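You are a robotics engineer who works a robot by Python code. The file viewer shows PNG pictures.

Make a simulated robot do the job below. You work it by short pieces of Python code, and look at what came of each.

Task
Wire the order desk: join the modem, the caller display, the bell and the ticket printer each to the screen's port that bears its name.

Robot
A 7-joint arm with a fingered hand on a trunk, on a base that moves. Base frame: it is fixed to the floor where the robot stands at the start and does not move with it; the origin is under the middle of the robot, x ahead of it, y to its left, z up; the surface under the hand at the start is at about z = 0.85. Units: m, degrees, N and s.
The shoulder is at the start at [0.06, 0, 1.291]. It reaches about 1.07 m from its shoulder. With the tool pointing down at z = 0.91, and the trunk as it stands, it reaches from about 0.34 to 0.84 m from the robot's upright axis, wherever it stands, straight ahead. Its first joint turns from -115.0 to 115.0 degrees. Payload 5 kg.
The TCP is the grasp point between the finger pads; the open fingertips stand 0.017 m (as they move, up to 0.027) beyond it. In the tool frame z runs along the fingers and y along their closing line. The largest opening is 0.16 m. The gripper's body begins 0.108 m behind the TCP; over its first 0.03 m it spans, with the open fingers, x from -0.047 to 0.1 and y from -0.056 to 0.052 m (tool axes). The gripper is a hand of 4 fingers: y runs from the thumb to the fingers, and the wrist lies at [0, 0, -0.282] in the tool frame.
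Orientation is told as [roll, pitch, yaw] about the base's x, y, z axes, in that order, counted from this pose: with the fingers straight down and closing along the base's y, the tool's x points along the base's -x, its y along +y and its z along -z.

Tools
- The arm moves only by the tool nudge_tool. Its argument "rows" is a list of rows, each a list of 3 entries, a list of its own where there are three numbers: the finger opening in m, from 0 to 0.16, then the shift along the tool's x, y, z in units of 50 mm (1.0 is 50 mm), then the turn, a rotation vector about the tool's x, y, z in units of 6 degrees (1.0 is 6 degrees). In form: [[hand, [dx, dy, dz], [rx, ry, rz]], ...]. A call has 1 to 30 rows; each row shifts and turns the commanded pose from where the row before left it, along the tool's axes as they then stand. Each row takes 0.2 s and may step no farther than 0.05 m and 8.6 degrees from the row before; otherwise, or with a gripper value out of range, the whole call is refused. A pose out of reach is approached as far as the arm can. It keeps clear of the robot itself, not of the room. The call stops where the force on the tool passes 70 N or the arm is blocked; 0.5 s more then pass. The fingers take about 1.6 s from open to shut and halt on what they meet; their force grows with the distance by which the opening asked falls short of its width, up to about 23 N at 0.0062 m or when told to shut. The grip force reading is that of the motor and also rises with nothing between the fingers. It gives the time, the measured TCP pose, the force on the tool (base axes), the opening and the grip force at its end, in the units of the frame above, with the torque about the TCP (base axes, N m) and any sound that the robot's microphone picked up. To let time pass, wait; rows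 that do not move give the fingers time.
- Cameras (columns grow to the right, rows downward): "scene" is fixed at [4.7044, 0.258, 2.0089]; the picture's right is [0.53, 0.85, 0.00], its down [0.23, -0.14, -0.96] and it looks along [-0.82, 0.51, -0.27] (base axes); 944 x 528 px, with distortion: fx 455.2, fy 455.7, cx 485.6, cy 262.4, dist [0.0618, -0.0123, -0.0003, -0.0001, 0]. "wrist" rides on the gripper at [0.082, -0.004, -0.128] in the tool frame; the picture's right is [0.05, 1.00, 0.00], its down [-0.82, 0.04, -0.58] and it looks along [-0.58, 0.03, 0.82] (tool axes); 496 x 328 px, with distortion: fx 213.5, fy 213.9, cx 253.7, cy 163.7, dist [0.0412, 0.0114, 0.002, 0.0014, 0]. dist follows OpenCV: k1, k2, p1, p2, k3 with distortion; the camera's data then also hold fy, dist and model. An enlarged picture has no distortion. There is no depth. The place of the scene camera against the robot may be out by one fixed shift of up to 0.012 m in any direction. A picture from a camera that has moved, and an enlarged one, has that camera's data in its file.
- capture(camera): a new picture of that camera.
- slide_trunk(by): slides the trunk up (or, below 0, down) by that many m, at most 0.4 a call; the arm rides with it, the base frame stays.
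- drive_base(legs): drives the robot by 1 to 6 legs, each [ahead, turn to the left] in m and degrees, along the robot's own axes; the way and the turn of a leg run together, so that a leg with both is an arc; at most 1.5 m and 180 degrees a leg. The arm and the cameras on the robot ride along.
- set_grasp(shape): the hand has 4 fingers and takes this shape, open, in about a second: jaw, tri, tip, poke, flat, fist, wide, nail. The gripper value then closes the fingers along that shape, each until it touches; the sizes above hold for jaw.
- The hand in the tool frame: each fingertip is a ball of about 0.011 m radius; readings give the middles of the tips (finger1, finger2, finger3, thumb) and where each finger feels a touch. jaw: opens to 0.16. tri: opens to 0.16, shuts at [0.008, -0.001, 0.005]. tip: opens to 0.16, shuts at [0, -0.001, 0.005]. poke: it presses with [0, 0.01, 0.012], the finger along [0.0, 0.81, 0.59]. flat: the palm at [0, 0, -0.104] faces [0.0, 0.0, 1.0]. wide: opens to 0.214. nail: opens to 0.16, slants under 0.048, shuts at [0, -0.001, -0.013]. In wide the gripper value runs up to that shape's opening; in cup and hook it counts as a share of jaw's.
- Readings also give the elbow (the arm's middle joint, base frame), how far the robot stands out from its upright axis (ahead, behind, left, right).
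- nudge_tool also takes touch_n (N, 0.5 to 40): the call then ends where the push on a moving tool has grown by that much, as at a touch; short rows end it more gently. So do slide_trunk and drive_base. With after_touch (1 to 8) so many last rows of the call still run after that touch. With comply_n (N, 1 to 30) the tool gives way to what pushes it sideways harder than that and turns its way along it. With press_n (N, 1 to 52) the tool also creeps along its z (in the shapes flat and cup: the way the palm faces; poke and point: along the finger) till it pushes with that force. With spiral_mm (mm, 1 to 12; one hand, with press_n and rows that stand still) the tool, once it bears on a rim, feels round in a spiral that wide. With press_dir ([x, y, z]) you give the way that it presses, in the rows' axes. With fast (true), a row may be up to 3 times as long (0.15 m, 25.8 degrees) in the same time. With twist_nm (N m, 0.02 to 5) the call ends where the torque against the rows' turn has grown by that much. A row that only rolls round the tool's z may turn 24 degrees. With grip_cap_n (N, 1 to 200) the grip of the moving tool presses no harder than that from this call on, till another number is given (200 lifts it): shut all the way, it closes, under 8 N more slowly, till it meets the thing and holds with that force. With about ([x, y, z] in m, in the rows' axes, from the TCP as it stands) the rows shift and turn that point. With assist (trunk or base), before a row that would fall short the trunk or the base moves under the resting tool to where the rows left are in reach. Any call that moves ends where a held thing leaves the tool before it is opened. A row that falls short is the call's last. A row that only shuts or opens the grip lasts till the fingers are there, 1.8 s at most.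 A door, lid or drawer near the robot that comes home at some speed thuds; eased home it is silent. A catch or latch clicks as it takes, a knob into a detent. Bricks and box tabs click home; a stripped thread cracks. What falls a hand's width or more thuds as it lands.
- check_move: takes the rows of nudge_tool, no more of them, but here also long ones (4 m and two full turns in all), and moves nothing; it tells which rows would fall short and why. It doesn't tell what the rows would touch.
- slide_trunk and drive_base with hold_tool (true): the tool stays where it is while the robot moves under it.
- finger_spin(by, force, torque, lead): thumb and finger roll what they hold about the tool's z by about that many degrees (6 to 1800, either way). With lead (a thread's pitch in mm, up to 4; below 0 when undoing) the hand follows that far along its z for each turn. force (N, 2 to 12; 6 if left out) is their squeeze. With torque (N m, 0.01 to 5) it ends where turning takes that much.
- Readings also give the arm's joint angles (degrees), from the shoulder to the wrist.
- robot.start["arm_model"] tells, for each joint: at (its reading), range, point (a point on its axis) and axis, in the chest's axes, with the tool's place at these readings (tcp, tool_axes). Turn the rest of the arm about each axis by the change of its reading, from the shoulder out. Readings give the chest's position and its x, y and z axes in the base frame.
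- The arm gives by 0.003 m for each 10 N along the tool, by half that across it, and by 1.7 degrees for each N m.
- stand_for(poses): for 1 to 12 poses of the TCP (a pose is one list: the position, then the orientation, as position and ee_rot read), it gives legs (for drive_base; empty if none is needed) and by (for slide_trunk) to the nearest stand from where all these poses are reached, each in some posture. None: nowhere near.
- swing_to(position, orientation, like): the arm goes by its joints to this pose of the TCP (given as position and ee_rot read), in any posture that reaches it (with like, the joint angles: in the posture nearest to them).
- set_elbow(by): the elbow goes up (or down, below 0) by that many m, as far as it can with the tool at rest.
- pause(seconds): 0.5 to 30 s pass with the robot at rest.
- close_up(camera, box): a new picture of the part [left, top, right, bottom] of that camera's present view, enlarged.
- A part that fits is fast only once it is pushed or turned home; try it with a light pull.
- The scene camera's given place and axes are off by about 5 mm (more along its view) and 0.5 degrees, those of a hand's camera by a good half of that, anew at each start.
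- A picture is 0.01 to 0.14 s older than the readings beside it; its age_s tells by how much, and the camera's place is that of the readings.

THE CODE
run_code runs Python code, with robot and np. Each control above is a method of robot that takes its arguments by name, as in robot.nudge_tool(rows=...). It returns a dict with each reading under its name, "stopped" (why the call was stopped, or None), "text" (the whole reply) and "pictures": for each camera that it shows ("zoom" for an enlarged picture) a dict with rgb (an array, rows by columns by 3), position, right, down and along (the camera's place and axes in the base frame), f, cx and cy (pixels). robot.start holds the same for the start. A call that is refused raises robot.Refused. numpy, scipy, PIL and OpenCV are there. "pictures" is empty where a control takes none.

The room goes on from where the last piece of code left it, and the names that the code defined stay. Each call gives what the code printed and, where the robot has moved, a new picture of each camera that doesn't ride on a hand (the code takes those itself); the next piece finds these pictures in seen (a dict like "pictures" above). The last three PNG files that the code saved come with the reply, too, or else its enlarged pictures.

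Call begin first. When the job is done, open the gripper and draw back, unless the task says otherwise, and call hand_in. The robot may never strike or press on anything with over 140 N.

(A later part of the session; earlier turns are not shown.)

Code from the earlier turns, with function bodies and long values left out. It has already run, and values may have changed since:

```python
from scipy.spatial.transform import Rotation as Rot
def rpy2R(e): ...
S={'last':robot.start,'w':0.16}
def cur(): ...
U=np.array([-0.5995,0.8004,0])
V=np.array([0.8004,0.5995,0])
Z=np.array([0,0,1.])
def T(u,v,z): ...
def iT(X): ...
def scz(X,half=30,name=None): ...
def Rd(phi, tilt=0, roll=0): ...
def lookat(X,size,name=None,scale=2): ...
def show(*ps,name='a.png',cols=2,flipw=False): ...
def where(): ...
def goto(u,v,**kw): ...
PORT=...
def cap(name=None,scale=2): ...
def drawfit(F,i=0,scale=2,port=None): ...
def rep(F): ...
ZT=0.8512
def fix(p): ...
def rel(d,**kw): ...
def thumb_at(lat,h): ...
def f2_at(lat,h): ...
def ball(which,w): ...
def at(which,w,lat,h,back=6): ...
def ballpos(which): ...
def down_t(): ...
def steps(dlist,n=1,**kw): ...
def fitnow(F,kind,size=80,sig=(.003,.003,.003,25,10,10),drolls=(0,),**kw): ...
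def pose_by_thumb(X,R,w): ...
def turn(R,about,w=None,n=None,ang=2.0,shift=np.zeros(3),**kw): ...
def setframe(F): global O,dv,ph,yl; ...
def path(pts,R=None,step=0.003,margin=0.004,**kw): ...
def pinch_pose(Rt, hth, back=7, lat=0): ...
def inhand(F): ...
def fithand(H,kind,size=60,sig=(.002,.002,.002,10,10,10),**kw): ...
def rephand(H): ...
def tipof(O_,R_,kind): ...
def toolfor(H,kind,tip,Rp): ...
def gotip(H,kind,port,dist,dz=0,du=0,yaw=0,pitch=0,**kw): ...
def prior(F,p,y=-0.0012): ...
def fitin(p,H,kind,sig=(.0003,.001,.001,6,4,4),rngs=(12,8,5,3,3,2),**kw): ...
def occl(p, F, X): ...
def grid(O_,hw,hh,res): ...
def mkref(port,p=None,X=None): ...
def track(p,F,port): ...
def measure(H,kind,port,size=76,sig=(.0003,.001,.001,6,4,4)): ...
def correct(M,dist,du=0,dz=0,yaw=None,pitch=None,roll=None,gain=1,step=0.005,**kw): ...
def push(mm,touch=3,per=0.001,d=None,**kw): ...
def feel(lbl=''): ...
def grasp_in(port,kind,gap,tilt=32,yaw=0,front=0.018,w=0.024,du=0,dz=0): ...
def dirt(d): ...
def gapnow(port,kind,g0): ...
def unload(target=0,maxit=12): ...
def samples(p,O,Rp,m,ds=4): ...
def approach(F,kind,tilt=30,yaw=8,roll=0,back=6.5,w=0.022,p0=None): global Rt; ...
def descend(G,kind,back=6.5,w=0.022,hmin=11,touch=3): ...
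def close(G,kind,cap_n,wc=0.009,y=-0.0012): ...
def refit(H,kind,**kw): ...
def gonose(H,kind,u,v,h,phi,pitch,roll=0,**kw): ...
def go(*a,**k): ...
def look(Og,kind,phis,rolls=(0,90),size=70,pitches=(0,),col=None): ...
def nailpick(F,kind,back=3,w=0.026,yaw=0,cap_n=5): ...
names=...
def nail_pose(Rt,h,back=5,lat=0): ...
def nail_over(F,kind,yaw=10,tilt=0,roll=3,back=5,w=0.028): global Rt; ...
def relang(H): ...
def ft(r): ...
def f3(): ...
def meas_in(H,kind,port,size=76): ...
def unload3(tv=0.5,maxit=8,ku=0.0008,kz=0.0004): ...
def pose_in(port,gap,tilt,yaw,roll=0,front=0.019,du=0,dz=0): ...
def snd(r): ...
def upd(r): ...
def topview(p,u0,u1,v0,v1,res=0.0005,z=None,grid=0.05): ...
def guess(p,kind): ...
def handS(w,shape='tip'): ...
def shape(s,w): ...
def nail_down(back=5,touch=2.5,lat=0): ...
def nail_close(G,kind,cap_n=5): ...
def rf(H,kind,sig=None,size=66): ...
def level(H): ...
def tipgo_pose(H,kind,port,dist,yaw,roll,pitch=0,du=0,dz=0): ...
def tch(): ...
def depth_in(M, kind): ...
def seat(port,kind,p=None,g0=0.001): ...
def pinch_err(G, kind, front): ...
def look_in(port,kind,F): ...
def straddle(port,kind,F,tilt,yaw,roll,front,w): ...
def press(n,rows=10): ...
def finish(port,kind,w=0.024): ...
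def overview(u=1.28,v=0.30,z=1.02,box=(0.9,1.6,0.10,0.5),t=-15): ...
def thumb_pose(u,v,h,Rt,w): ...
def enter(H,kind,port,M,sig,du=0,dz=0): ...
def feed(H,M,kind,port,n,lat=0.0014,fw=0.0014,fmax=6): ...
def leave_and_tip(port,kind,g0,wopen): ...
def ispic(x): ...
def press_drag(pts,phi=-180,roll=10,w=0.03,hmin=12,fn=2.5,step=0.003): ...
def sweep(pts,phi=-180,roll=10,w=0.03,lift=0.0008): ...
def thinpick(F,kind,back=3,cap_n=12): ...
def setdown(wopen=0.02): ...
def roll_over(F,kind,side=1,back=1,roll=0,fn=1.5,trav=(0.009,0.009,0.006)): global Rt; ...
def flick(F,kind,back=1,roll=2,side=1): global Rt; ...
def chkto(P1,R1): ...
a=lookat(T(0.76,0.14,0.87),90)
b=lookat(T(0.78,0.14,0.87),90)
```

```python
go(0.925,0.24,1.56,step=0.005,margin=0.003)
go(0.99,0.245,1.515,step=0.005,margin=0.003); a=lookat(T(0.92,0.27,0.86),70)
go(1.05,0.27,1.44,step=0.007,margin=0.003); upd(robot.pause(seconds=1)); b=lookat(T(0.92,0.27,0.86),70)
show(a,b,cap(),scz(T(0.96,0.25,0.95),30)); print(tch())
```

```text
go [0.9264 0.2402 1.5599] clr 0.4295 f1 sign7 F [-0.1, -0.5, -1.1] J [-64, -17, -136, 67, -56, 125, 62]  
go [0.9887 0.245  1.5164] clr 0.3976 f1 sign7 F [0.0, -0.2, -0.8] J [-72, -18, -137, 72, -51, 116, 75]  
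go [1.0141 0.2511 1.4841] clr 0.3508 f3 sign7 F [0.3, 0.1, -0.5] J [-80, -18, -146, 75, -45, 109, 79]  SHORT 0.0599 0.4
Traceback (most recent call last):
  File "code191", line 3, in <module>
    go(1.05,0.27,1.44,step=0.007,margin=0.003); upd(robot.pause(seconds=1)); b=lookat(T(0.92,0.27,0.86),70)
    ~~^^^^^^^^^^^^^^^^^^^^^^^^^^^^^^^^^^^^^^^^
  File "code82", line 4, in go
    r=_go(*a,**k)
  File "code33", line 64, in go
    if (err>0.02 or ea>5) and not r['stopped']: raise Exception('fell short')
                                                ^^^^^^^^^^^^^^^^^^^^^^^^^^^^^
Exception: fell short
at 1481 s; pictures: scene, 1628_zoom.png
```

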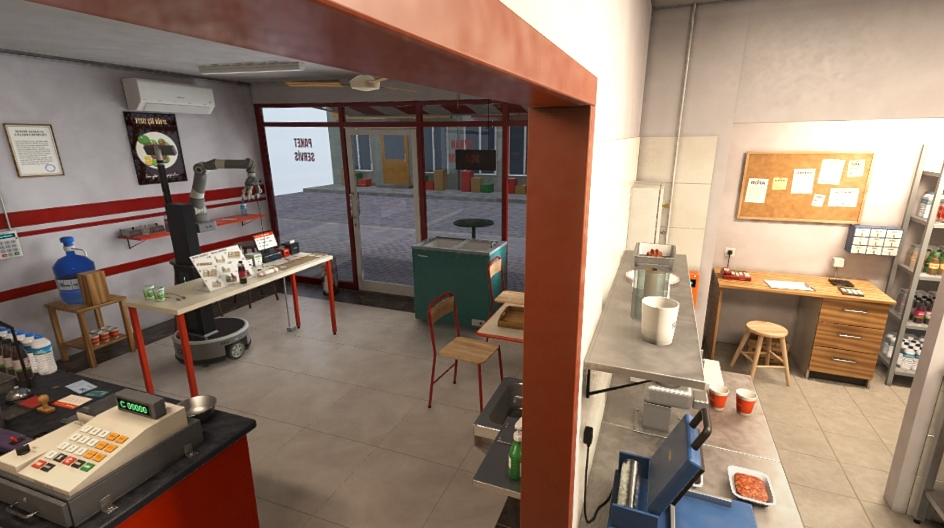

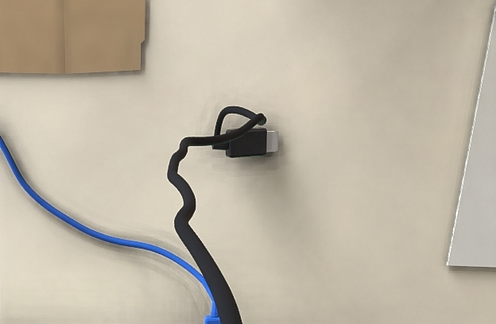

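```python
print(S['last']['text']); print(chkto(T(1.05,0.27,1.44),Rd(-180)))
print([ (j['range']) for j in robot.start['arm_model']['joints']] if 'joints' in robot.start['arm_model'] else robot.start['arm_model'])
```

```text
t: 1481.3
position: [0.2214, 0.6787, 1.4841]
ee_rot: [-0.3, 0.4, -143.6]
contact_force: [0.3, 0.1, -0.5]
ft_torque: [0.0, -0.01, 0.03]
width: 0.0078
gripper_force: 12.4
shape: tip
fingertips: [[0.03, 0.0951, 0.0054], [0.0002, 0.013, 0.0059], [-0.0299, 0.094, 0.0039], [0.0002, -0.0164, 0.0026]]
touch: [-, [0.0001, 0.0059, 0.0062], -, [-0.0002, -0.0065, 0.0045]]
joint angles: [-79.8, -17.8, -145.6, 75.2, -44.8, 108.8, 79.3]
elbow: [0.0193, 0.3394, 1.7263]
out of reach, approached as far as the arm can: row 7 (row 7: joint 2, 3 at its end (1 is at the shoulder); short by 0.008 m and 0.0 degrees)
joints allow a turn about the tool's z of: [90.0, -250.0]
trunk travel left (down, up): [-0.978, 0.012]
robot x, y, heading: [-0.0651, 0.2009, 127.8]
stands out: [0.302, 0.302, 0.345, 0.623]
chest position: [-0.0643, 0.2008, 1.369]
chest axes: [[-0.6122, 0.7907, -0.0001], [-0.7907, -0.6122, 0.0], [0.0, 0.0, 1.0]]
would fall short: row 4, 8, 11, 15, 18 (row 4: joint 2, 3 at its end (1 is at the shoulder); short by 0.005 m and 0.0 degrees; another posture of the arm reaches the last pose; with assist the robot looks for a place from which the rows are in reach)
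fingertips at the last pose, as now bent (base frame): [[0.296, 0.661, 1.436], [0.223, 0.709, 1.435], [0.248, 0.626, 1.437], [0.206, 0.732, 1.438]]
{'at': [-2.22, 6.53, 15.87, 114.21, -21.36, 69.95, -90.25], 'range': [[-112.0, 112.0], [-18.0, 155.0], [-147.0, 147.0], [2.0, 147.0], [-164.0, 164.0], [-164.0, 164.0], [-172.0, 172.0]], 'point': [[0.06, -0.0001, -0.0999], [0.06, -0.0001, 0.0001], [0.0731, 0.0004, 0.1154], [0.1413, 0.0138, 0.3801], [0.2632, 0.0543, 0.3504], [0.481, 0.1295, 0.2148], [0.481, 0.1295, 0.1448]], 'axis': [[0.0, 0.0001, -1.0], [-0.0387, 0.9993, 0.0001], [0.1136, 0.0043, 0.9935], [-0.3086, 0.9507, 0.0312], [0.8147, 0.2811, -0.5071], [0.0038, 0.866, -0.5001], [0.0001, 0.0001, -1.0]], 'slides': [False, False, False, False, False, False, False], 'tcp': [0.481, 0.1295, -0.0669], 'tool_axes': [[-1.0, -0.0001, -0.0001], [-0.0001, 1.0, 0.0001], [0.0001, 0.0001, -1.0]]}
at 1482 s; pictures: scene
```

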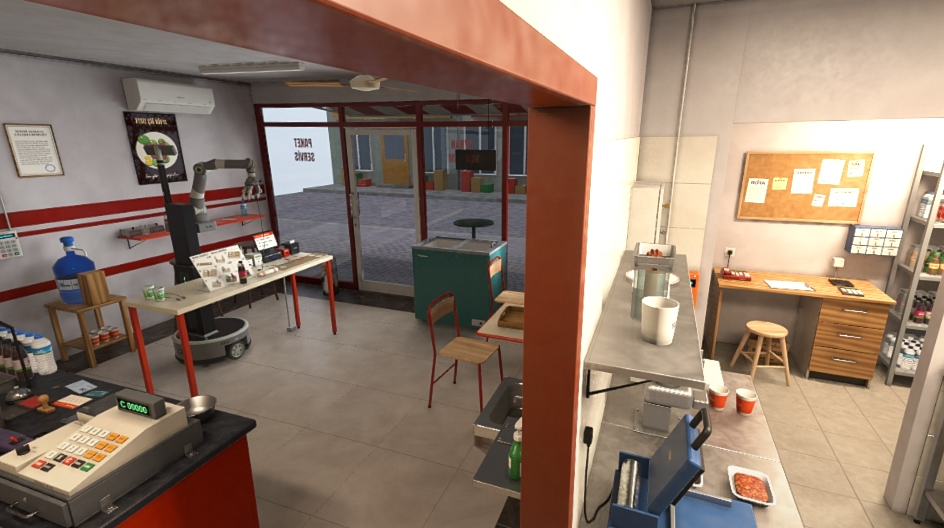

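```python
AM=robot.start['arm_model']
def fk(q,allp=False):
    Rm=np.eye(3); t=np.zeros(3); pts=[]
    for i in range(7):
        p=np.array(AM['point'][i]); a=np.array(AM['axis'][i]); a=a/np.linalg.norm(a); pts.append(Rm@p+t)
        Ri=Rot.from_rotvec(a*np.radians(q[i]-AM['at'][i])).as_matrix(); t=t+Rm@(p-Ri@p); Rm=Rm@Ri
    Cc=np.array(S['last']['chest axes']).T; c0=np.array(S['last']['chest position'])
    P=c0+Cc@(Rm@np.array(AM['tcp'])+t); R=Cc@Rm@np.array(AM['tool_axes']).T
    return (P,R,[c0+Cc@x for x in pts]) if allp else (P,R)
q=np.array(S['last']['joint angles']); P,R=fk(q); print(iT(P),iT(cur()[0]),np.degrees(Rot.from_matrix(R.T@cur()[1]).magnitude()))
from scipy.optimize import least_squares
lo,hi=np.array(AM['range']).T
def ik(P,R,q0,fix={}):
    def f(q):
        p,r=fk(q); return np.r_[(p-P)*100,Rot.from_matrix(R.T@r).as_rotvec()*20,[(q[k]-v)*0.1 for k,v in fix.items()],(q-q0)*1e-4]
    s=least_squares(f,np.clip(q0,lo+.01,hi-.01),bounds=(lo,hi)); return s.x,np.linalg.norm(s.fun[:6])
P0=cur()[0]
for du in(0,0.08,0.15):
  for t in(0,-15,-25,-35):
    x,e=ik(P0-U*du,Rd(-180,t),q,{0:-60}); x2,e2=ik(P0-U*du,Rd(-180,t),np.array([30,5,-60,80,-40,110,70.]),{0:30}); print(du,t,x.round(),round(e,2),'|',x2.round(),round(e2,2))
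```

```text
[1.0146 0.2505 1.4843] [1.0141 0.2511 1.4841] 0.05248679063149562
0 0 [ -68.  -18. -131.   78.  -47.  106.   83.] 0.95 | [ 30.  28. -68.  75. -13. 115.  50.] 0.0
0 -15 [ -60.   -8. -127.   90.  -38.   85.   91.] 0.0 | [ 30.   7. -46.  90. -23.  84.  81.] 0.0
0 -25 [ -60.    2. -131.  100.  -27.   69.   94.] 0.0 | [ 30.  -2. -39. 100. -31.  69.  97.] 0.0
0 -35 [ -60.   11. -134.  109.  -18.   53.   97.] 0.0 | [ 30.  -9. -34. 109. -41.  57. 113.] 0.0
0.08 0 [ -60.  -18. -131.   78.  -48.  109.   73.] 0.0 | [ 30.  36. -88.  78.  -5. 121.  28.] 0.0
0.08 -15 [ -60.   -3. -140.   93.  -28.   83.   78.] 0.0 | [ 30.   3. -54.  93. -23.  83.  73.] 0.0
0.08 -25 [ -60.    6. -144.  103.  -18.   67.   80.] 0.0 | [ 30.  -7. -46. 103. -31.  68.  90.] 0.0
0.08 -35 [ -60.   13. -146.  112.   -8.   51.   81.] 0.0 | [ 30. -15. -41. 112. -42.  56. 106.] 0.0
0.15 0 [ -60.  -15. -143.   79.  -43.  108.   63.] 0.0 | [ 35.  36. -90.  80.  -4. 120.  20.] 0.25
0.15 -15 [ -57.   -2. -147.   94.  -25.   82.   68.] 0.08 | [ 30.   3. -63.  94. -21.  82.  64.] 0.0
0.15 -25 [ -54.    6. -147.  104.  -14.   67.   68.] 0.18 | [ 30. -10. -54. 104. -31.  68.  82.] 0.0
0.15 -35 [ -50.   14. -147.  113.   -0.   52.   66.] 0.3 | [ 32. -18. -47. 113. -40.  55.  97.] 0.22
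at 1482 s; pictures: none, as the robot has not moved
```

```python
go(R=Rd(-180,-22),ang=2,margin=0.003); q=np.array(S['last']['joint angles']); P0,R0=cur(); print(tch())
for j1 in(-40,0,30,60):
    x,e=ik(P0,R0,q+np.array([j1-q[0],0,j1-q[0],0,0,0,0]),{0:j1}); 
    dev=max(np.linalg.norm(fk(q+(x-q)*t)[0]-P0) for t in np.linspace(0,1,21)); print(j1,x.round(1),round(e,3),'dev',round(dev,4))
```

```text
go [1.0141 0.2517 1.4831] clr 0.3665 f3 sign7 F [0.0, 0.5, -0.4] J [-58, -1, -128, 97, -30, 74, 93]  
[None, [1, 6, 6], None, [0, -5, 4]]
-40 [ -40.    -1.5 -109.6   96.8  -30.5   73.5   93.5] 0.0 dev 0.0015
0 [  0.    1.6 -72.1  96.8 -26.3  73.   90.5] 0.0 dev 0.0062
30 [ 30.    0.7 -41.2  96.8 -27.8  73.2  91.6] 0.0 dev 0.0056
60 [ 60.    0.5 -10.9  96.8 -28.4  73.2  92. ] 0.0 dev 0.0061
at 1484 s; pictures: scene
```

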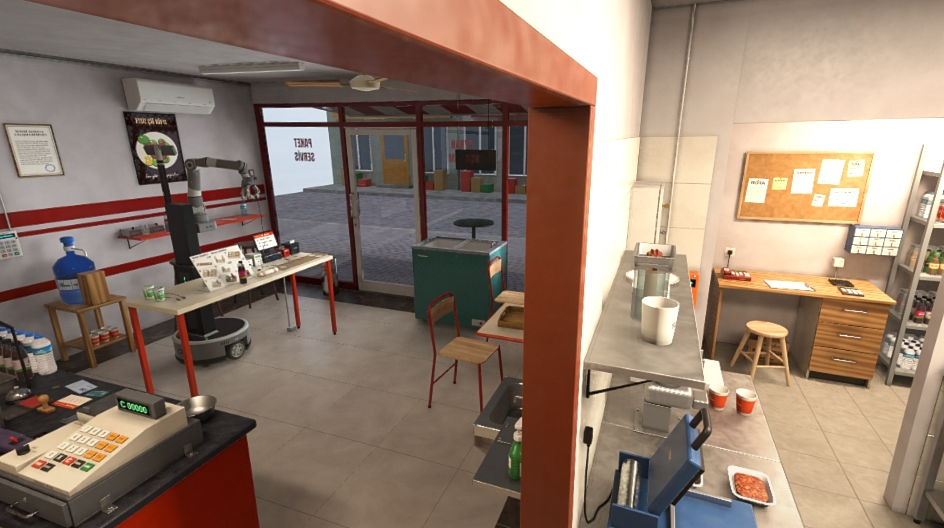

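```python
L=S['last']
try:
    r=upd(robot.swing_to(position=L['position'],orientation=L['ee_rot'],like=[45,0.6,-26,96.8,-28.1,73.2,91.8])); print(r['stopped'],r['joint angles'],tch()); where()
except robot.Refused as e: print(e)
print(chkto(T(1.05,0.27,1.44),Rd(-180)))
```

```text
None [-77.3, -0.6, -147.9, 96.8, -29.1, 73.4, 92.5] [None, [0, 7, 5], None, [0, -6, 4]]
TCP uvz [1.0133 0.2523 1.4828] robot uv [ 0.8035 -0.2647] hd 127.8
every row is in reach
fingertips at the last pose, as now bent (base frame): [[0.195, 0.737, 1.421], [0.224, 0.655, 1.431], [0.251, 0.736, 1.444], [0.223, 0.626, 1.434]]
at 1490 s; pictures: scene
```

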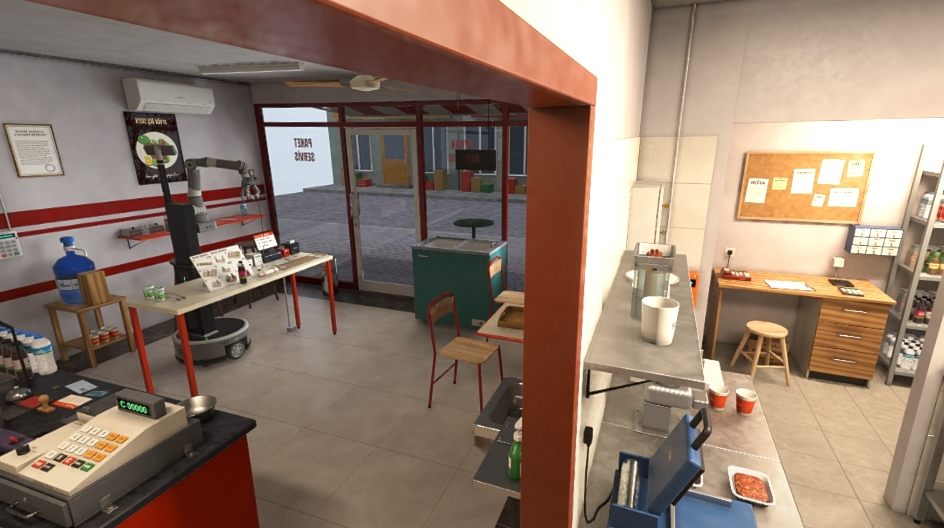

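```python
print(S['last']['text'])
q=np.array(S['last']['joint angles']); P0=cur()[0]
def R2rpy(R):
    f=lambda a:Rot.from_matrix(rpy2R(a).T@R).as_rotvec()
    return least_squares(f,np.array(S['last']['ee_rot'],float)).x
for t in(-12,-5):
    x,e=ik(P0,Rd(-180,t),np.array([50,8,-25,88,-28,85,85.]),{0:50}); Ps=np.array([iT(fk(q+(x-q)*s)[0]) for s in np.linspace(0,1,11)]); print(t,x.round(1),round(e,3),(Ps-iT(P0)).min(0).round(3),(Ps-iT(P0)).max(0).round(3),R2rpy(Rd(-180,t)))
```

```text
t: 1489.9
position: [0.2229, 0.6788, 1.4828]
ee_rot: [-0.1, 21.7, -143.3]
contact_force: [0.2, -0.2, -0.9]
ft_torque: [0.02, 0.02, -0.01]
width: 0.0078
gripper_force: 12.1
shape: tip
fingertips: [[0.03, 0.0951, 0.0054], [0.0002, 0.013, 0.0059], [-0.0299, 0.094, 0.0039], [0.0002, -0.0164, 0.0026]]
touch: [-, [-0.0001, 0.0069, 0.0052], -, [-0.0001, -0.0056, 0.0038]]
joint angles: [-77.3, -0.6, -147.9, 96.8, -29.1, 73.4, 92.5]
elbow: [-0.0761, 0.2859, 1.7566]
trunk travel left (down, up): [-0.978, 0.012]
robot x, y, heading: [-0.0651, 0.2009, 127.8]
stands out: [0.302, 0.302, 0.345, 0.563]
chest position: [-0.064, 0.2009, 1.3686]
chest axes: [[-0.6122, 0.7907, 0.0001], [-0.7907, -0.6122, 0.0002], [0.0002, 0.0001, 1.0]]
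-12 [ 50.    7.8 -25.7  87.  -25.8  88.5  79.8] 0.0 [-0.002 -0.01  -0.   ] [ 0.003 -0.     0.034] [-6.1392  7.7839 -0.5434]
-5 [ 50.   13.7 -29.8  79.9 -25.2 100.3  70.8] 0.0 [-0.005 -0.018 -0.   ] [ 0.006 -0.     0.055] [-10.4994  13.3195  -1.3431]
at 1490 s; pictures: none, as the robot has not moved
```

```python
print(R0)
import types
used=set()
for k,v in list(globals().items()):
    if isinstance(v,types.FunctionType) and v.__globals__ is globals():
        def names(co):
            s=set(co.co_names)
            for c in co.co_consts:
                if isinstance(c,types.CodeType): s|=names(c)
            return s
        for n in names(v.__code__):
            if n in globals() and not callable(globals()[n]) and not isinstance(globals()[n],types.ModuleType): used.add((n,k))
from collections import defaultdict
dd=defaultdict(list)
for n,k in used: dd[n].append(k)
for n in sorted(dd): print(n,dd[n][:5])
```

```text
[[ 0.742   0.6015  0.2962]
 [ 0.5571 -0.7989  0.2267]
 [ 0.373  -0.0032 -0.9278]]
AM ['fk']
BOX ['clear', 'finish']
C ['T', 'iT', 'clear']
CAMA ['camnow', 'lookat']
CAMD ['camnow', 'lookat']
CAMM ['_fix0']
CAMP ['_fix0']
CAMR ['lookat', 'camnow']
HD ['goto']
HEARD ['upd']
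MT ['press', 'clear', 'straddle', 'enter', 'meas_in']
NP ['nail_pose']
O ['approach', 'pinch_pose', 'flick', 'nailpick', 'nail_over']
PL ['gapnow', 'depth_in', 'straddle', 'tipof', 'finish']
PORT ['measure', 'track', 'findport', 'leave_and_tip', 'o']
R0 ['rpy2R']
REF ['mkref', 'track']
Rcam ['_fix0', 'resid']
Rt ['flick', 'nail_over', 'descend', 'roll_over', 'nail_down']
S ['chest', 'feed', 'fix', 'shape', 'hold']
SIZE ['measure', 'findport']
SPH ['parts']
U ['seat', 'findport', 'relang', 'T', 'iT']
V ['seat', 'meas_in', 'straddle', 'pose_in', 'finish']
Z ['nailpick', 'meas_in', 'pose_in', 'mkref', 'gotip']
ZT ['topface', 'pinch_pose', 'gonose', 'topview', 'ballpos']
dv ['nail_pose', 'at', 'pinch_pose', 'nailpick', 'ballpos']
fy ['f2_at']
hi ['ik']
lo ['ik']
obs ['resid']
ph ['roll_over', 'approach', 'nail_over', 'setframe', 'flick']
robot ['shape', 'roll_over', 'hold', 'unload3', 'look_in']
roll ['_samples']
sc ['scz']
ty ['thumb_at']
views ['snap']
w0 ['lookat', 'camnow']
x ['fitplug', 'R2rpy', 'ik']
yl ['pinch_pose', 'flick', 'ballpos', 'setframe', 'f2_at']
at 1490 s; pictures: none, as the robot has not moved
```

```python
R0=np.diag([-1.,1,-1])
print(np.round(cur()[1]-Rd(-180,-22),3))
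e_=R2rpy(Rd(-180,-12)); print(e_)
assert abs(e_[2]+143)<2 and abs(e_[1]-12)<2
try:
    r=upd(robot.swing_to(position=S['last']['position'],orientation=[float(a) for a in e_],like=[50,7.8,-25.7,87,-25.8,88.5,79.8])); print(r['stopped'],r['joint angles'],tch()); where()
except robot.Refused as e: print(e)
show(cap(),lookat(T(0.92,0.27,0.86),70))
```

```text
[[ 0.003 -0.001 -0.004]
 [-0.001 -0.001 -0.002]
 [-0.005 -0.002 -0.002]]
[  -0.       12.     -143.1668]
it found no way there; nothing moved
at 1490 s; pictures: scene, a.png
```

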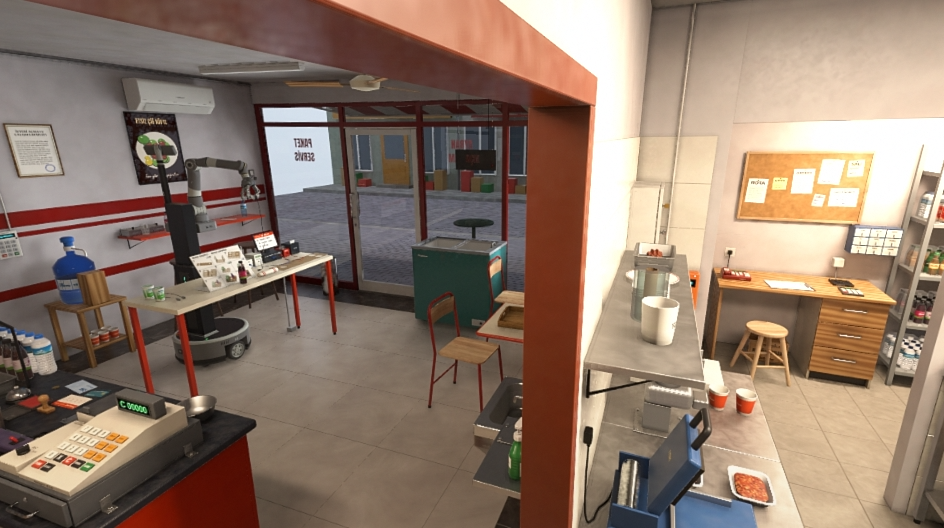

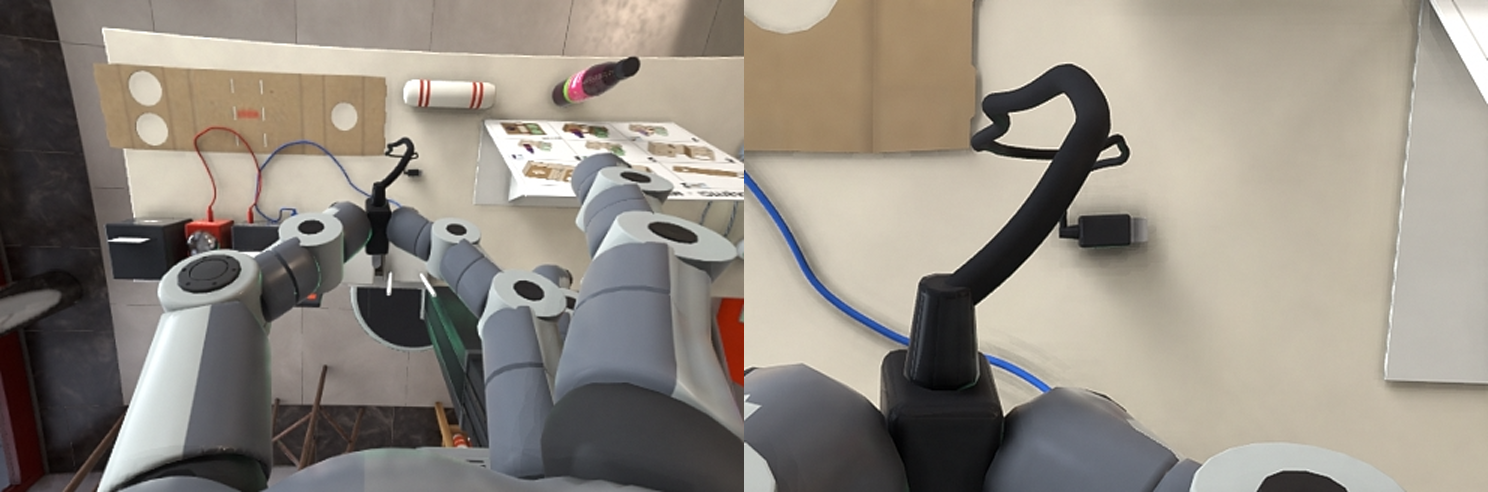

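```python
go(1.045,0.25,1.47,Rd(-180,-22),step=0.006,ang=2,margin=0.003); q=np.array(S['last']['joint angles']); Pn=cur()[0]
for t,j1 in((-12,50),(-8,40),(-15,20)):
    x,e=ik(Pn,Rd(-180,t),np.array([j1,8,j1-75,88,-28,85,85.]),{0:j1}); Ps=np.array([iT(fk(q+(x-q)*s)[0]) for s in np.linspace(0,1,11)]); print(t,x.round(1),round(e,3),(Ps-iT(Pn)).min(0).round(3),(Ps-iT(Pn)).max(0).round(3))
    try:
        r=upd(robot.swing_to(position=S['last']['position'],orientation=[float(a) for a in R2rpy(Rd(-180,t))],like=[float(a) for a in x])); print(r['stopped'],r['joint angles'],tch()); where(); break
    except robot.Refused as e: print(e)
show(cap(),lookat(T(0.92,0.27,0.86),70))
```

```text
go [1.0448 0.2477 1.4714] clr 0.365 f3 sign7 F [0.3, 0.6, -0.7] J [-79, -2, -144, 97, -32, 72, 98]  
-12 [ 50.    8.6 -21.7  87.5 -26.3  86.9  84.5] 0.0 [-0.002 -0.01  -0.   ] [0.003 0.001 0.042]
it found no way there; nothing moved
-8 [ 40.   12.9 -36.3  83.6 -22.5  93.6  77. ] 0.0 [-0.006 -0.015 -0.   ] [0.003 0.001 0.057]
it found no way there; nothing moved
-15 [ 20.    9.7 -55.2  90.5 -19.8  82.3  82.6] 0.0 [-0.005 -0.01  -0.   ] [0.001 0.001 0.041]
it found no way there; nothing moved
at 1492 s; pictures: scene, a.png
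```

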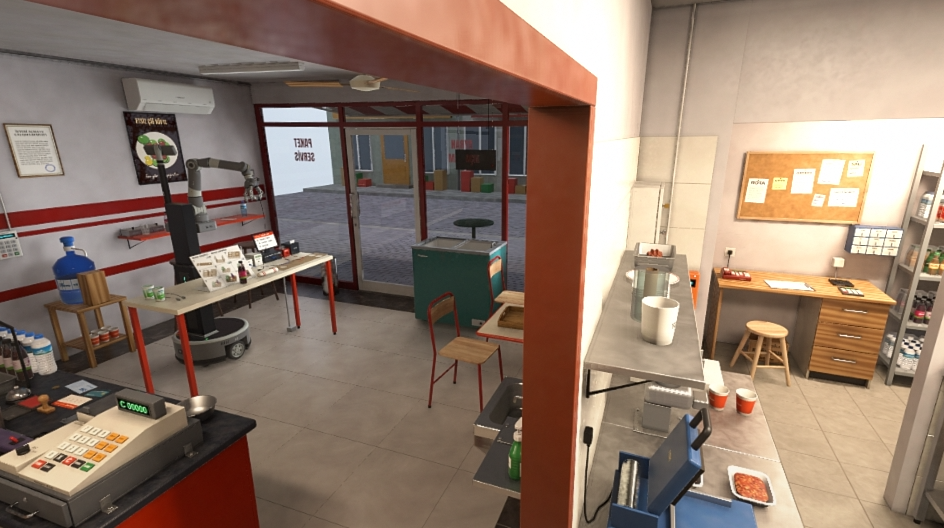

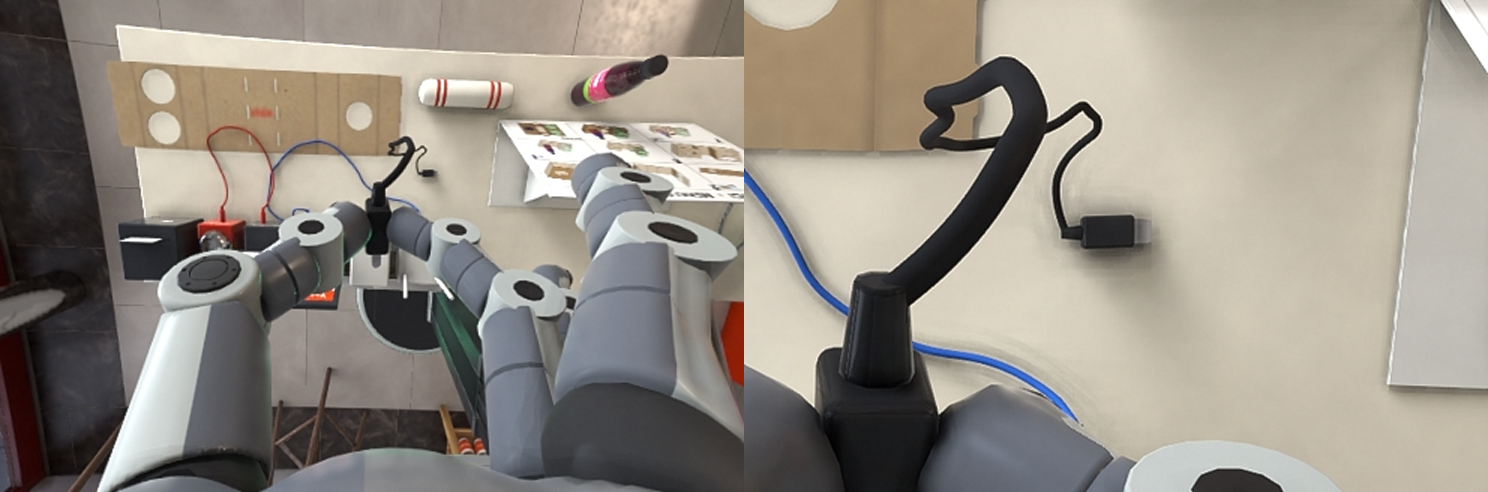

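```python
go(R=Rd(-180,-32),ang=2,margin=0.003)
r=upd(robot.set_elbow(by=-0.02)); print(r['stopped'],r['joint angles'],r['elbow'],tch()); where()
```

```text
go [1.0448 0.2475 1.471 ] clr 0.3634 f3 sign7 F [0.6, -0.6, -0.2] J [-69, 5, -136, 106, -28, 57, 106]  
None [-30.2, 18.0, -108.3, 106.3, -4.2, 56.7, 86.7] [-0.1867, 0.3233, 1.7385] [None, [0, 6, 6], None, [0, -6, 4]]
TCP uvz [1.0467 0.247  1.4695] robot uv [ 0.8035 -0.2647] hd 127.9
at 1495 s; pictures: scene
```

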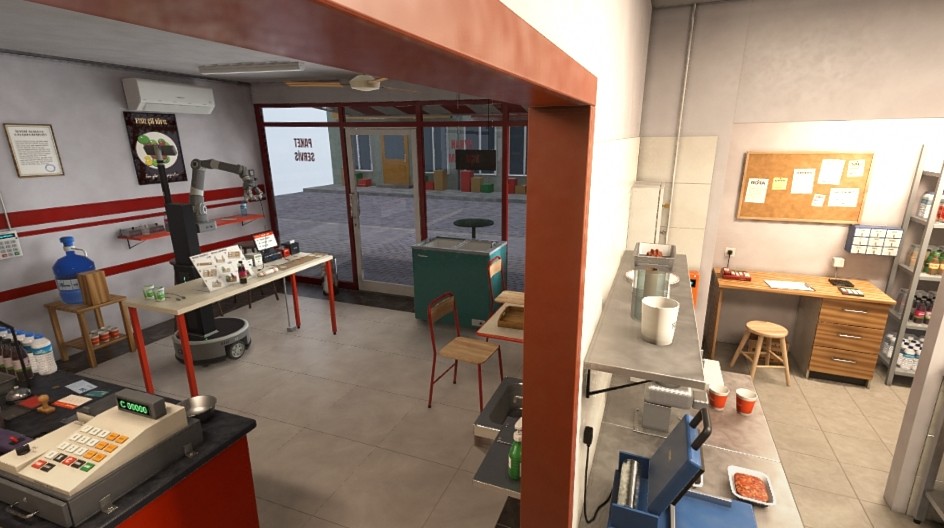

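```python
r=upd(robot.set_elbow(by=-0.02)); print(r['stopped'],r['joint angles'],r['elbow'],tch())
go(1.06,0.255,1.45,Rd(-180,-15),step=0.006,ang=2,margin=0.003)
go(1.10,0.28,1.39,Rd(-180,0),step=0.007,ang=2,margin=0.003)
go(1.18,0.33,1.29,step=0.008,margin=0.003); print(tch())
show(cap(),scz(T(1.1,0.25,0.98),35))
```

```text
None [-23.3, 25.9, -108.0, 106.3, 7.9, 59.5, 75.6] [-0.2208, 0.3602, 1.7211] [None, [0, 6, 6], None, [1, -6, 4]]
go [1.0615 0.2558 1.4517] clr 0.3583 f3 sign7 F [0.3, -0.9, -0.2] J [5, 25, -82, 91, 0, 84, 68]  
go [1.1002 0.2802 1.39  ] clr 0.3249 thumb scr2 F [-1.0, -0.6, -0.5] J [29, 38, -64, 75, 1, 105, 58]  
go [1.1766 0.3295 1.2882] clr 0.2673 f3 scr2 F [-0.4, 0.3, -0.6] J [34, 53, -59, 65, 12, 101, 64]  
[None, [0, 6, 6], None, [0, -7, 4]]
at 1506 s; pictures: scene, a.png
```

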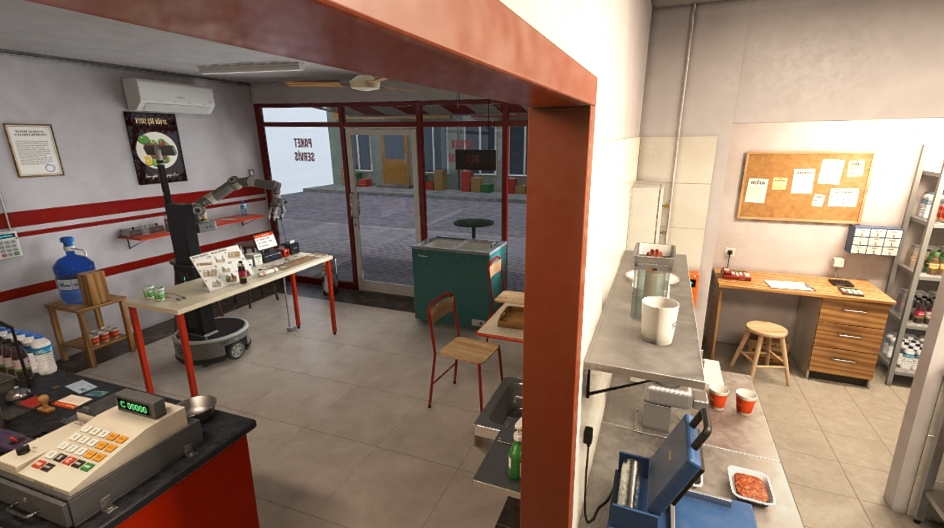

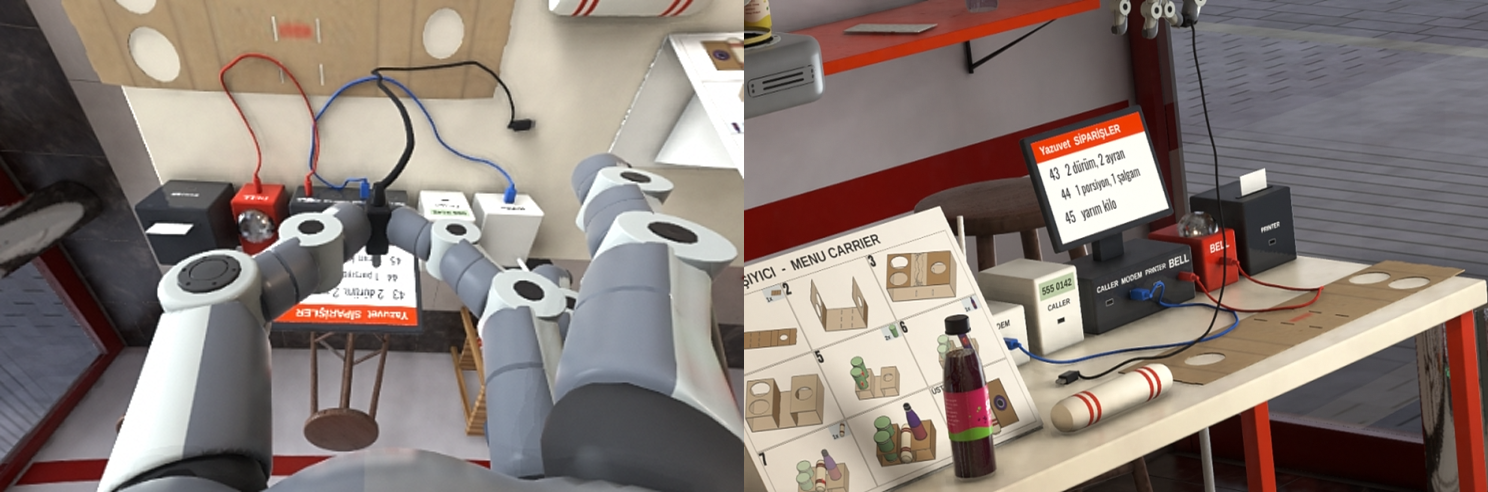

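```python
goto(1.07,-0.265,hold_tool=True); print(tch(),S['last']['joint angles'])
go(1.26,0.35,1.27,step=0.008,margin=0.003)
upd(robot.slide_trunk(by=-0.08)); where()
go(1.42,0.385,1.06,step=0.008,margin=0.003)
go(1.52,0.34,0.98,step=0.007,margin=0.003); print(tch())
show(cap(),scz(T(1.3,0.28,0.92),28))
```

```text
legs [[0.267, 0.0]] None
TCP uvz [1.1765 0.3298 1.2882] robot uv [ 1.0696 -0.2687] hd 127.8
[None, [0, 6, 6], None, [0, -6, 4]] [47.9, 42.9, -60.9, 83.9, 11.3, 89.8, 42.8]
go [1.2599 0.3492 1.2717] clr 0.2666 f3 scr2 F [0.9, -0.2, 0.3] J [44, 48, -59, 78, 13, 92, 50]  
TCP uvz [1.2596 0.3491 1.1922] robot uv [ 1.0696 -0.2687] hd 127.8
go [1.4213 0.3845 1.0605] clr 0.2231 f3 dome F [-1.2, -0.5, 0.0] J [43, 66, -53, 59, 23, 89, 66]  
go [1.5206 0.3417 0.9774] clr 0.1465 f3 plug_bell F [0.6, 1.0, -0.3] J [36, 74, -51, 56, 29, 83, 78]  
[None, [0, 6, 6], None, [-1, -6, 5]]
at 1527 s; pictures: scene, a.png
```

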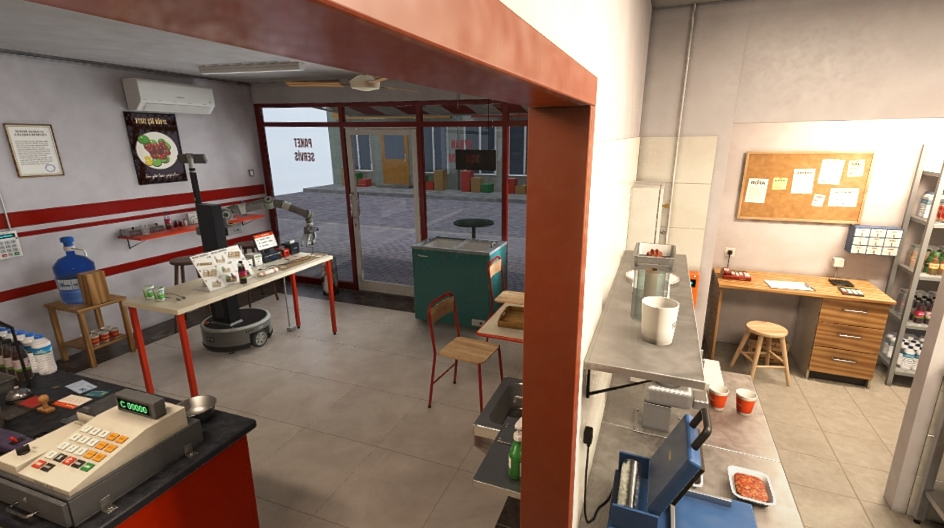

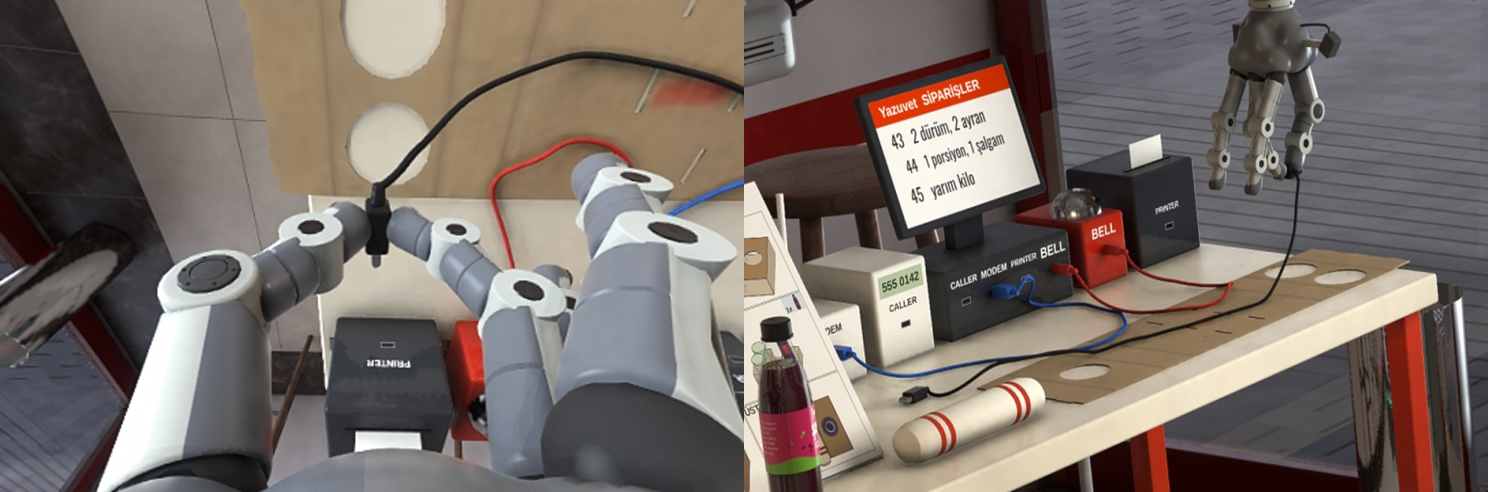

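```python
go(1.53,0.275,0.92,Rd(-180,0,6),step=0.006,ang=2,margin=0.003)
go(1.525,0.24,0.882,step=0.005,margin=0.003)
setdown(0.03)
upd(robot.pause(seconds=1))
show(cap(),lookat(T(1.525,0.24,0.858),90))
```

```text
go [1.5301 0.276  0.9217] clr 0.0737 f3 plug_bell F [0.6, -0.1, 0.8] J [27, 76, -52, 66, 31, 76, 82]  
go [1.5255 0.2389 0.8823] clr 0.0385 f3 plug_bell F [0.8, -0.9, 0.0] J [23, 76, -50, 74, 36, 69, 82]  
down [1.5254 0.2396 0.8692] [-0.5, -0.2, 0.7] [None, [0, 6, 6], None, [0, -7, 5]]
at 1542 s; pictures: scene, a.png
```

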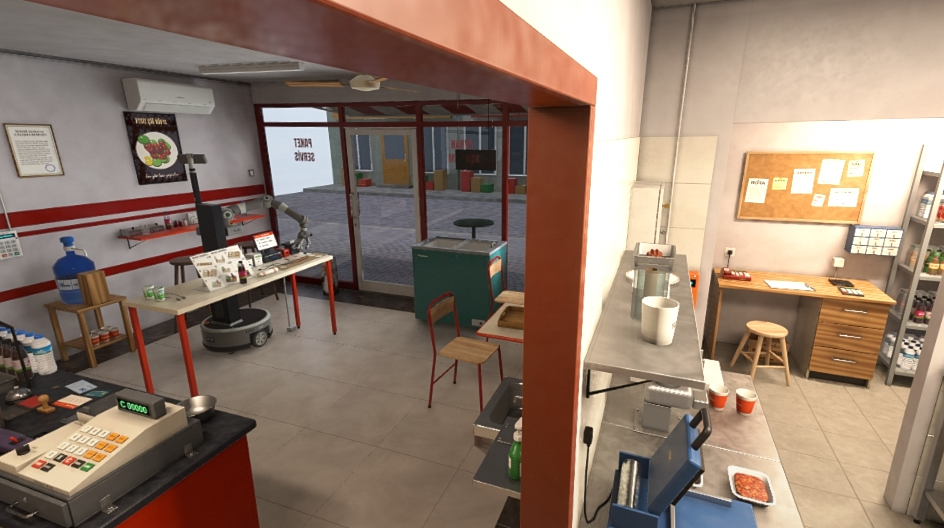

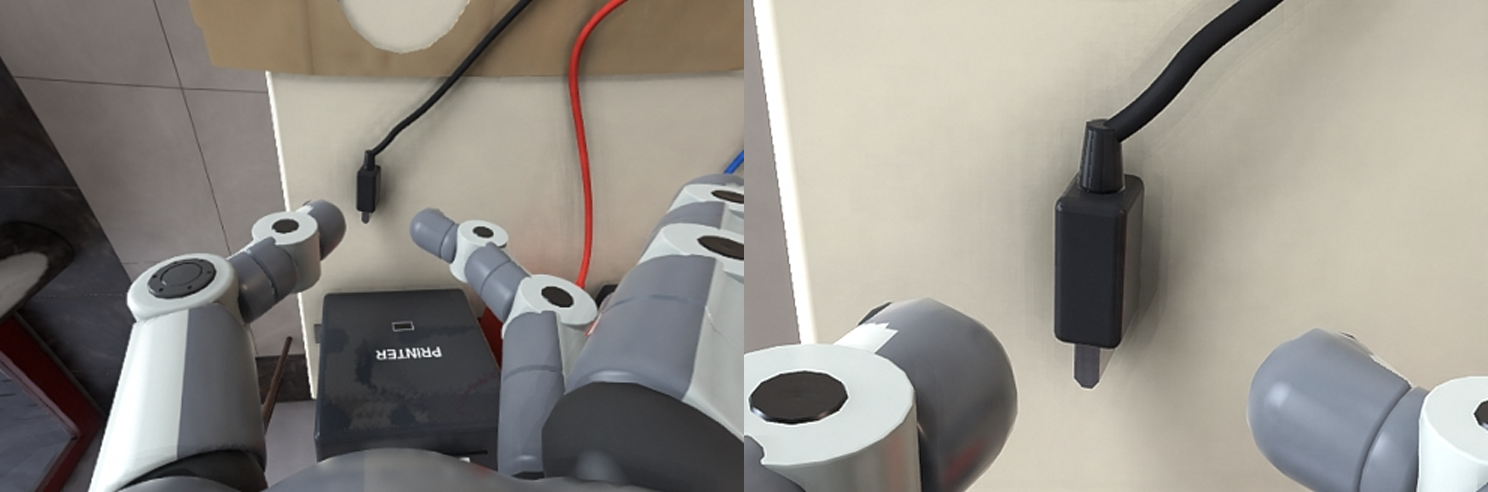

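```python
F=look(T(1.528,0.24,ZT+0.008),'usb',(-180,),rolls=(90,),col='black')
Og,ims=flick(F,'usb',side=-1)
steps([Z*0.006]*6); upd(robot.pause(seconds=1))
show(drawfit(F),*ims,lookat(Og,90))
```

```text
O [1.5286 0.2349 0.8551] phi,pitch(down+),roll [179.4  -6.4  92.3] score 0.75 sd [0.57 1.   0.08] [0.4 0.2 1.4]
go [1.5374 0.2353 0.9033] clr 0.0262 f3 plug_bell F [0.9, 0.5, -0.4] J [24, 71, -48, 79, 41, 65, 78]  
O [1.5269 0.2377 0.8599] phi,pitch(down+),roll [179.6  -2.1 108.4] score 0.81 sd [0.44 0.56 0.42] [0.4 0.1 0.6]
None [22.  13.2  0.3]
None [0.3, -0.8, 1.1] [ 1.1 23.   0.5]
None [1.2, -1.2, 0.0] [-13.1  22.4  -0.5]
at 1554 s; pictures: scene, a.png
```

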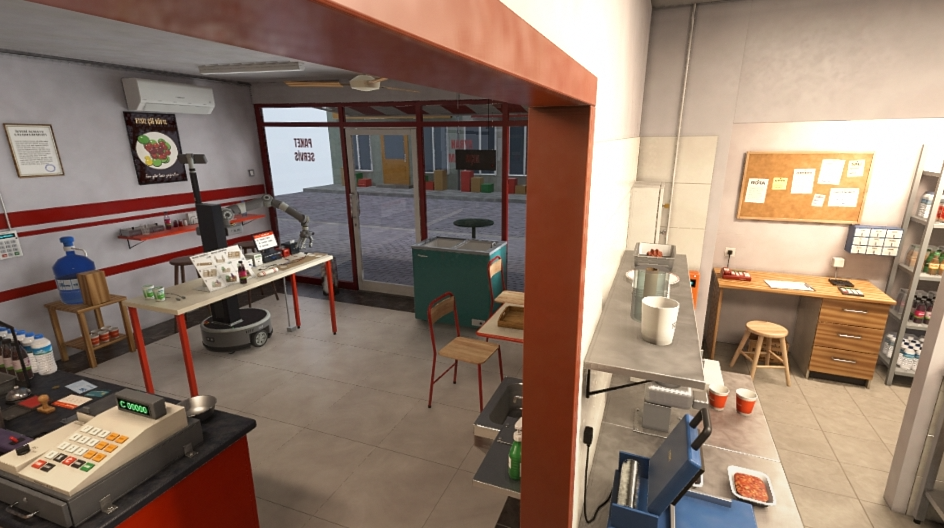

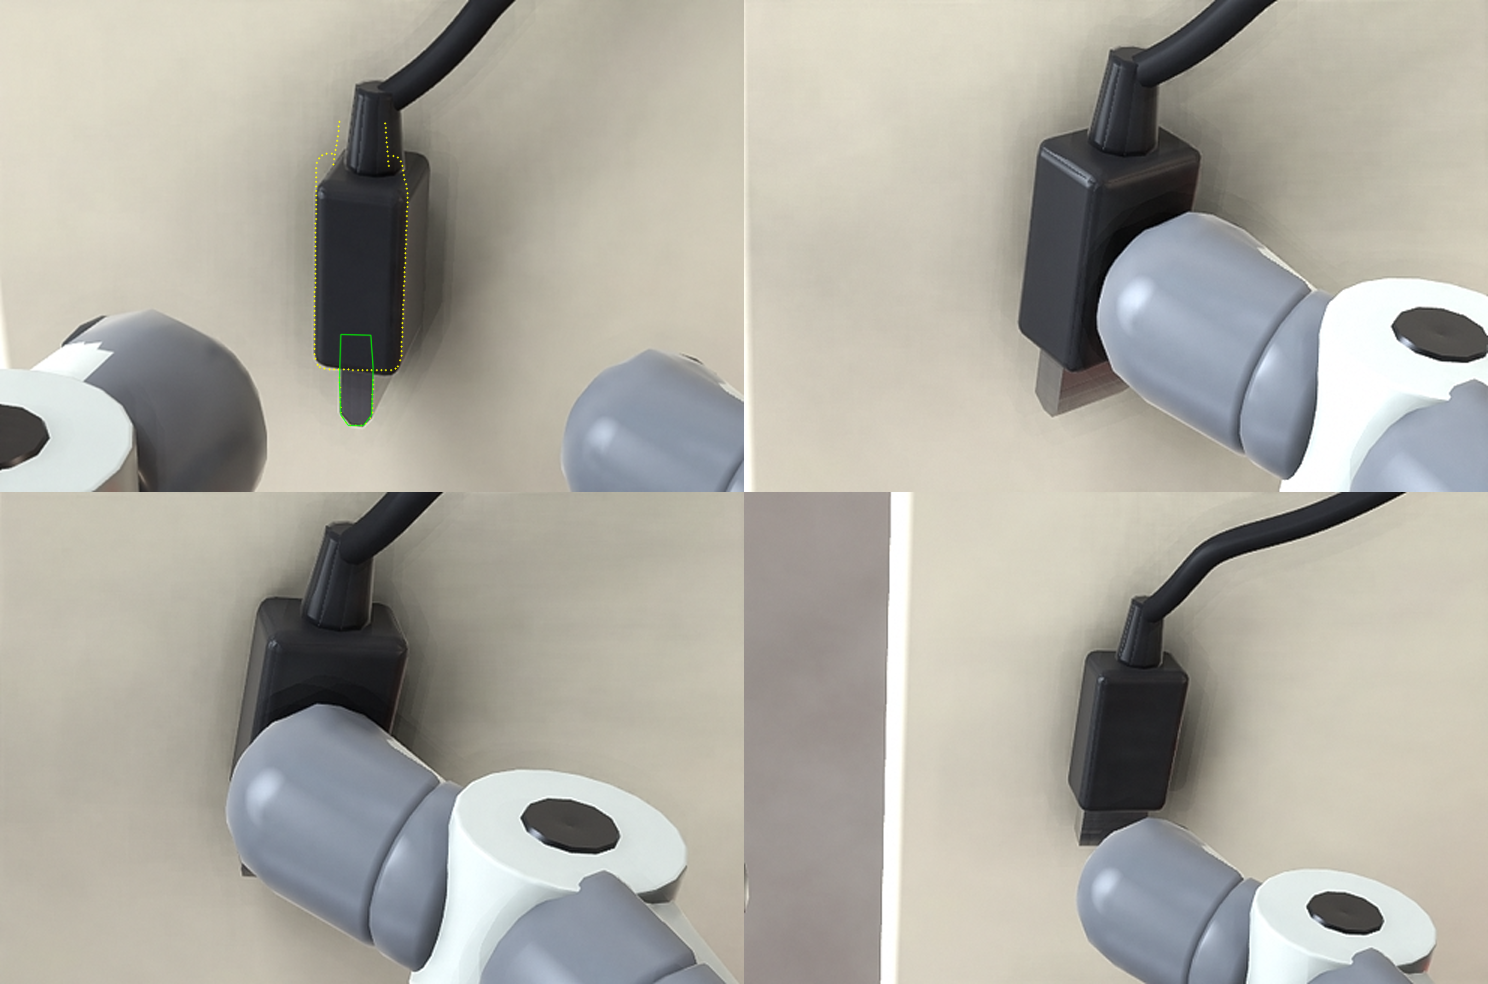

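```python
go(1.53,0.26,0.98,Rd(-180,0),w=0.06,margin=0.003)
go(1.2455,0.26,0.98,margin=0.003)
go(1.2455,0.215,0.935,Rd(-180,-8),w=0.10,margin=0.003); upd(robot.pause(seconds=0.5))
a=lookat(T(*PORT['sP'])+V*0.01,110); b=lookat(T(*PORT['sP']),40); c=cap(); d=scz(T(1.245,0.17,0.89),9)
show(a,b,c,d)
```

```text
go [1.529  0.2598 0.9791] clr 0.0502 f3 printer F [0.5, 0.7, 0.3] J [25, 66, -51, 77, 33, 73, 77]  
go [1.2466 0.2617 0.9817] clr 0.0808 f3 caller F [0.5, -0.2, 0.2] J [41, 53, -51, 104, 39, 59, 47]  
go [1.2458 0.2149 0.9355] clr 0.0268 f3 sbase F [-0.2, 0.2, -0.7] J [38, 50, -45, 119, 60, 37, 39]
at 1558 s; pictures: scene, a.png
```

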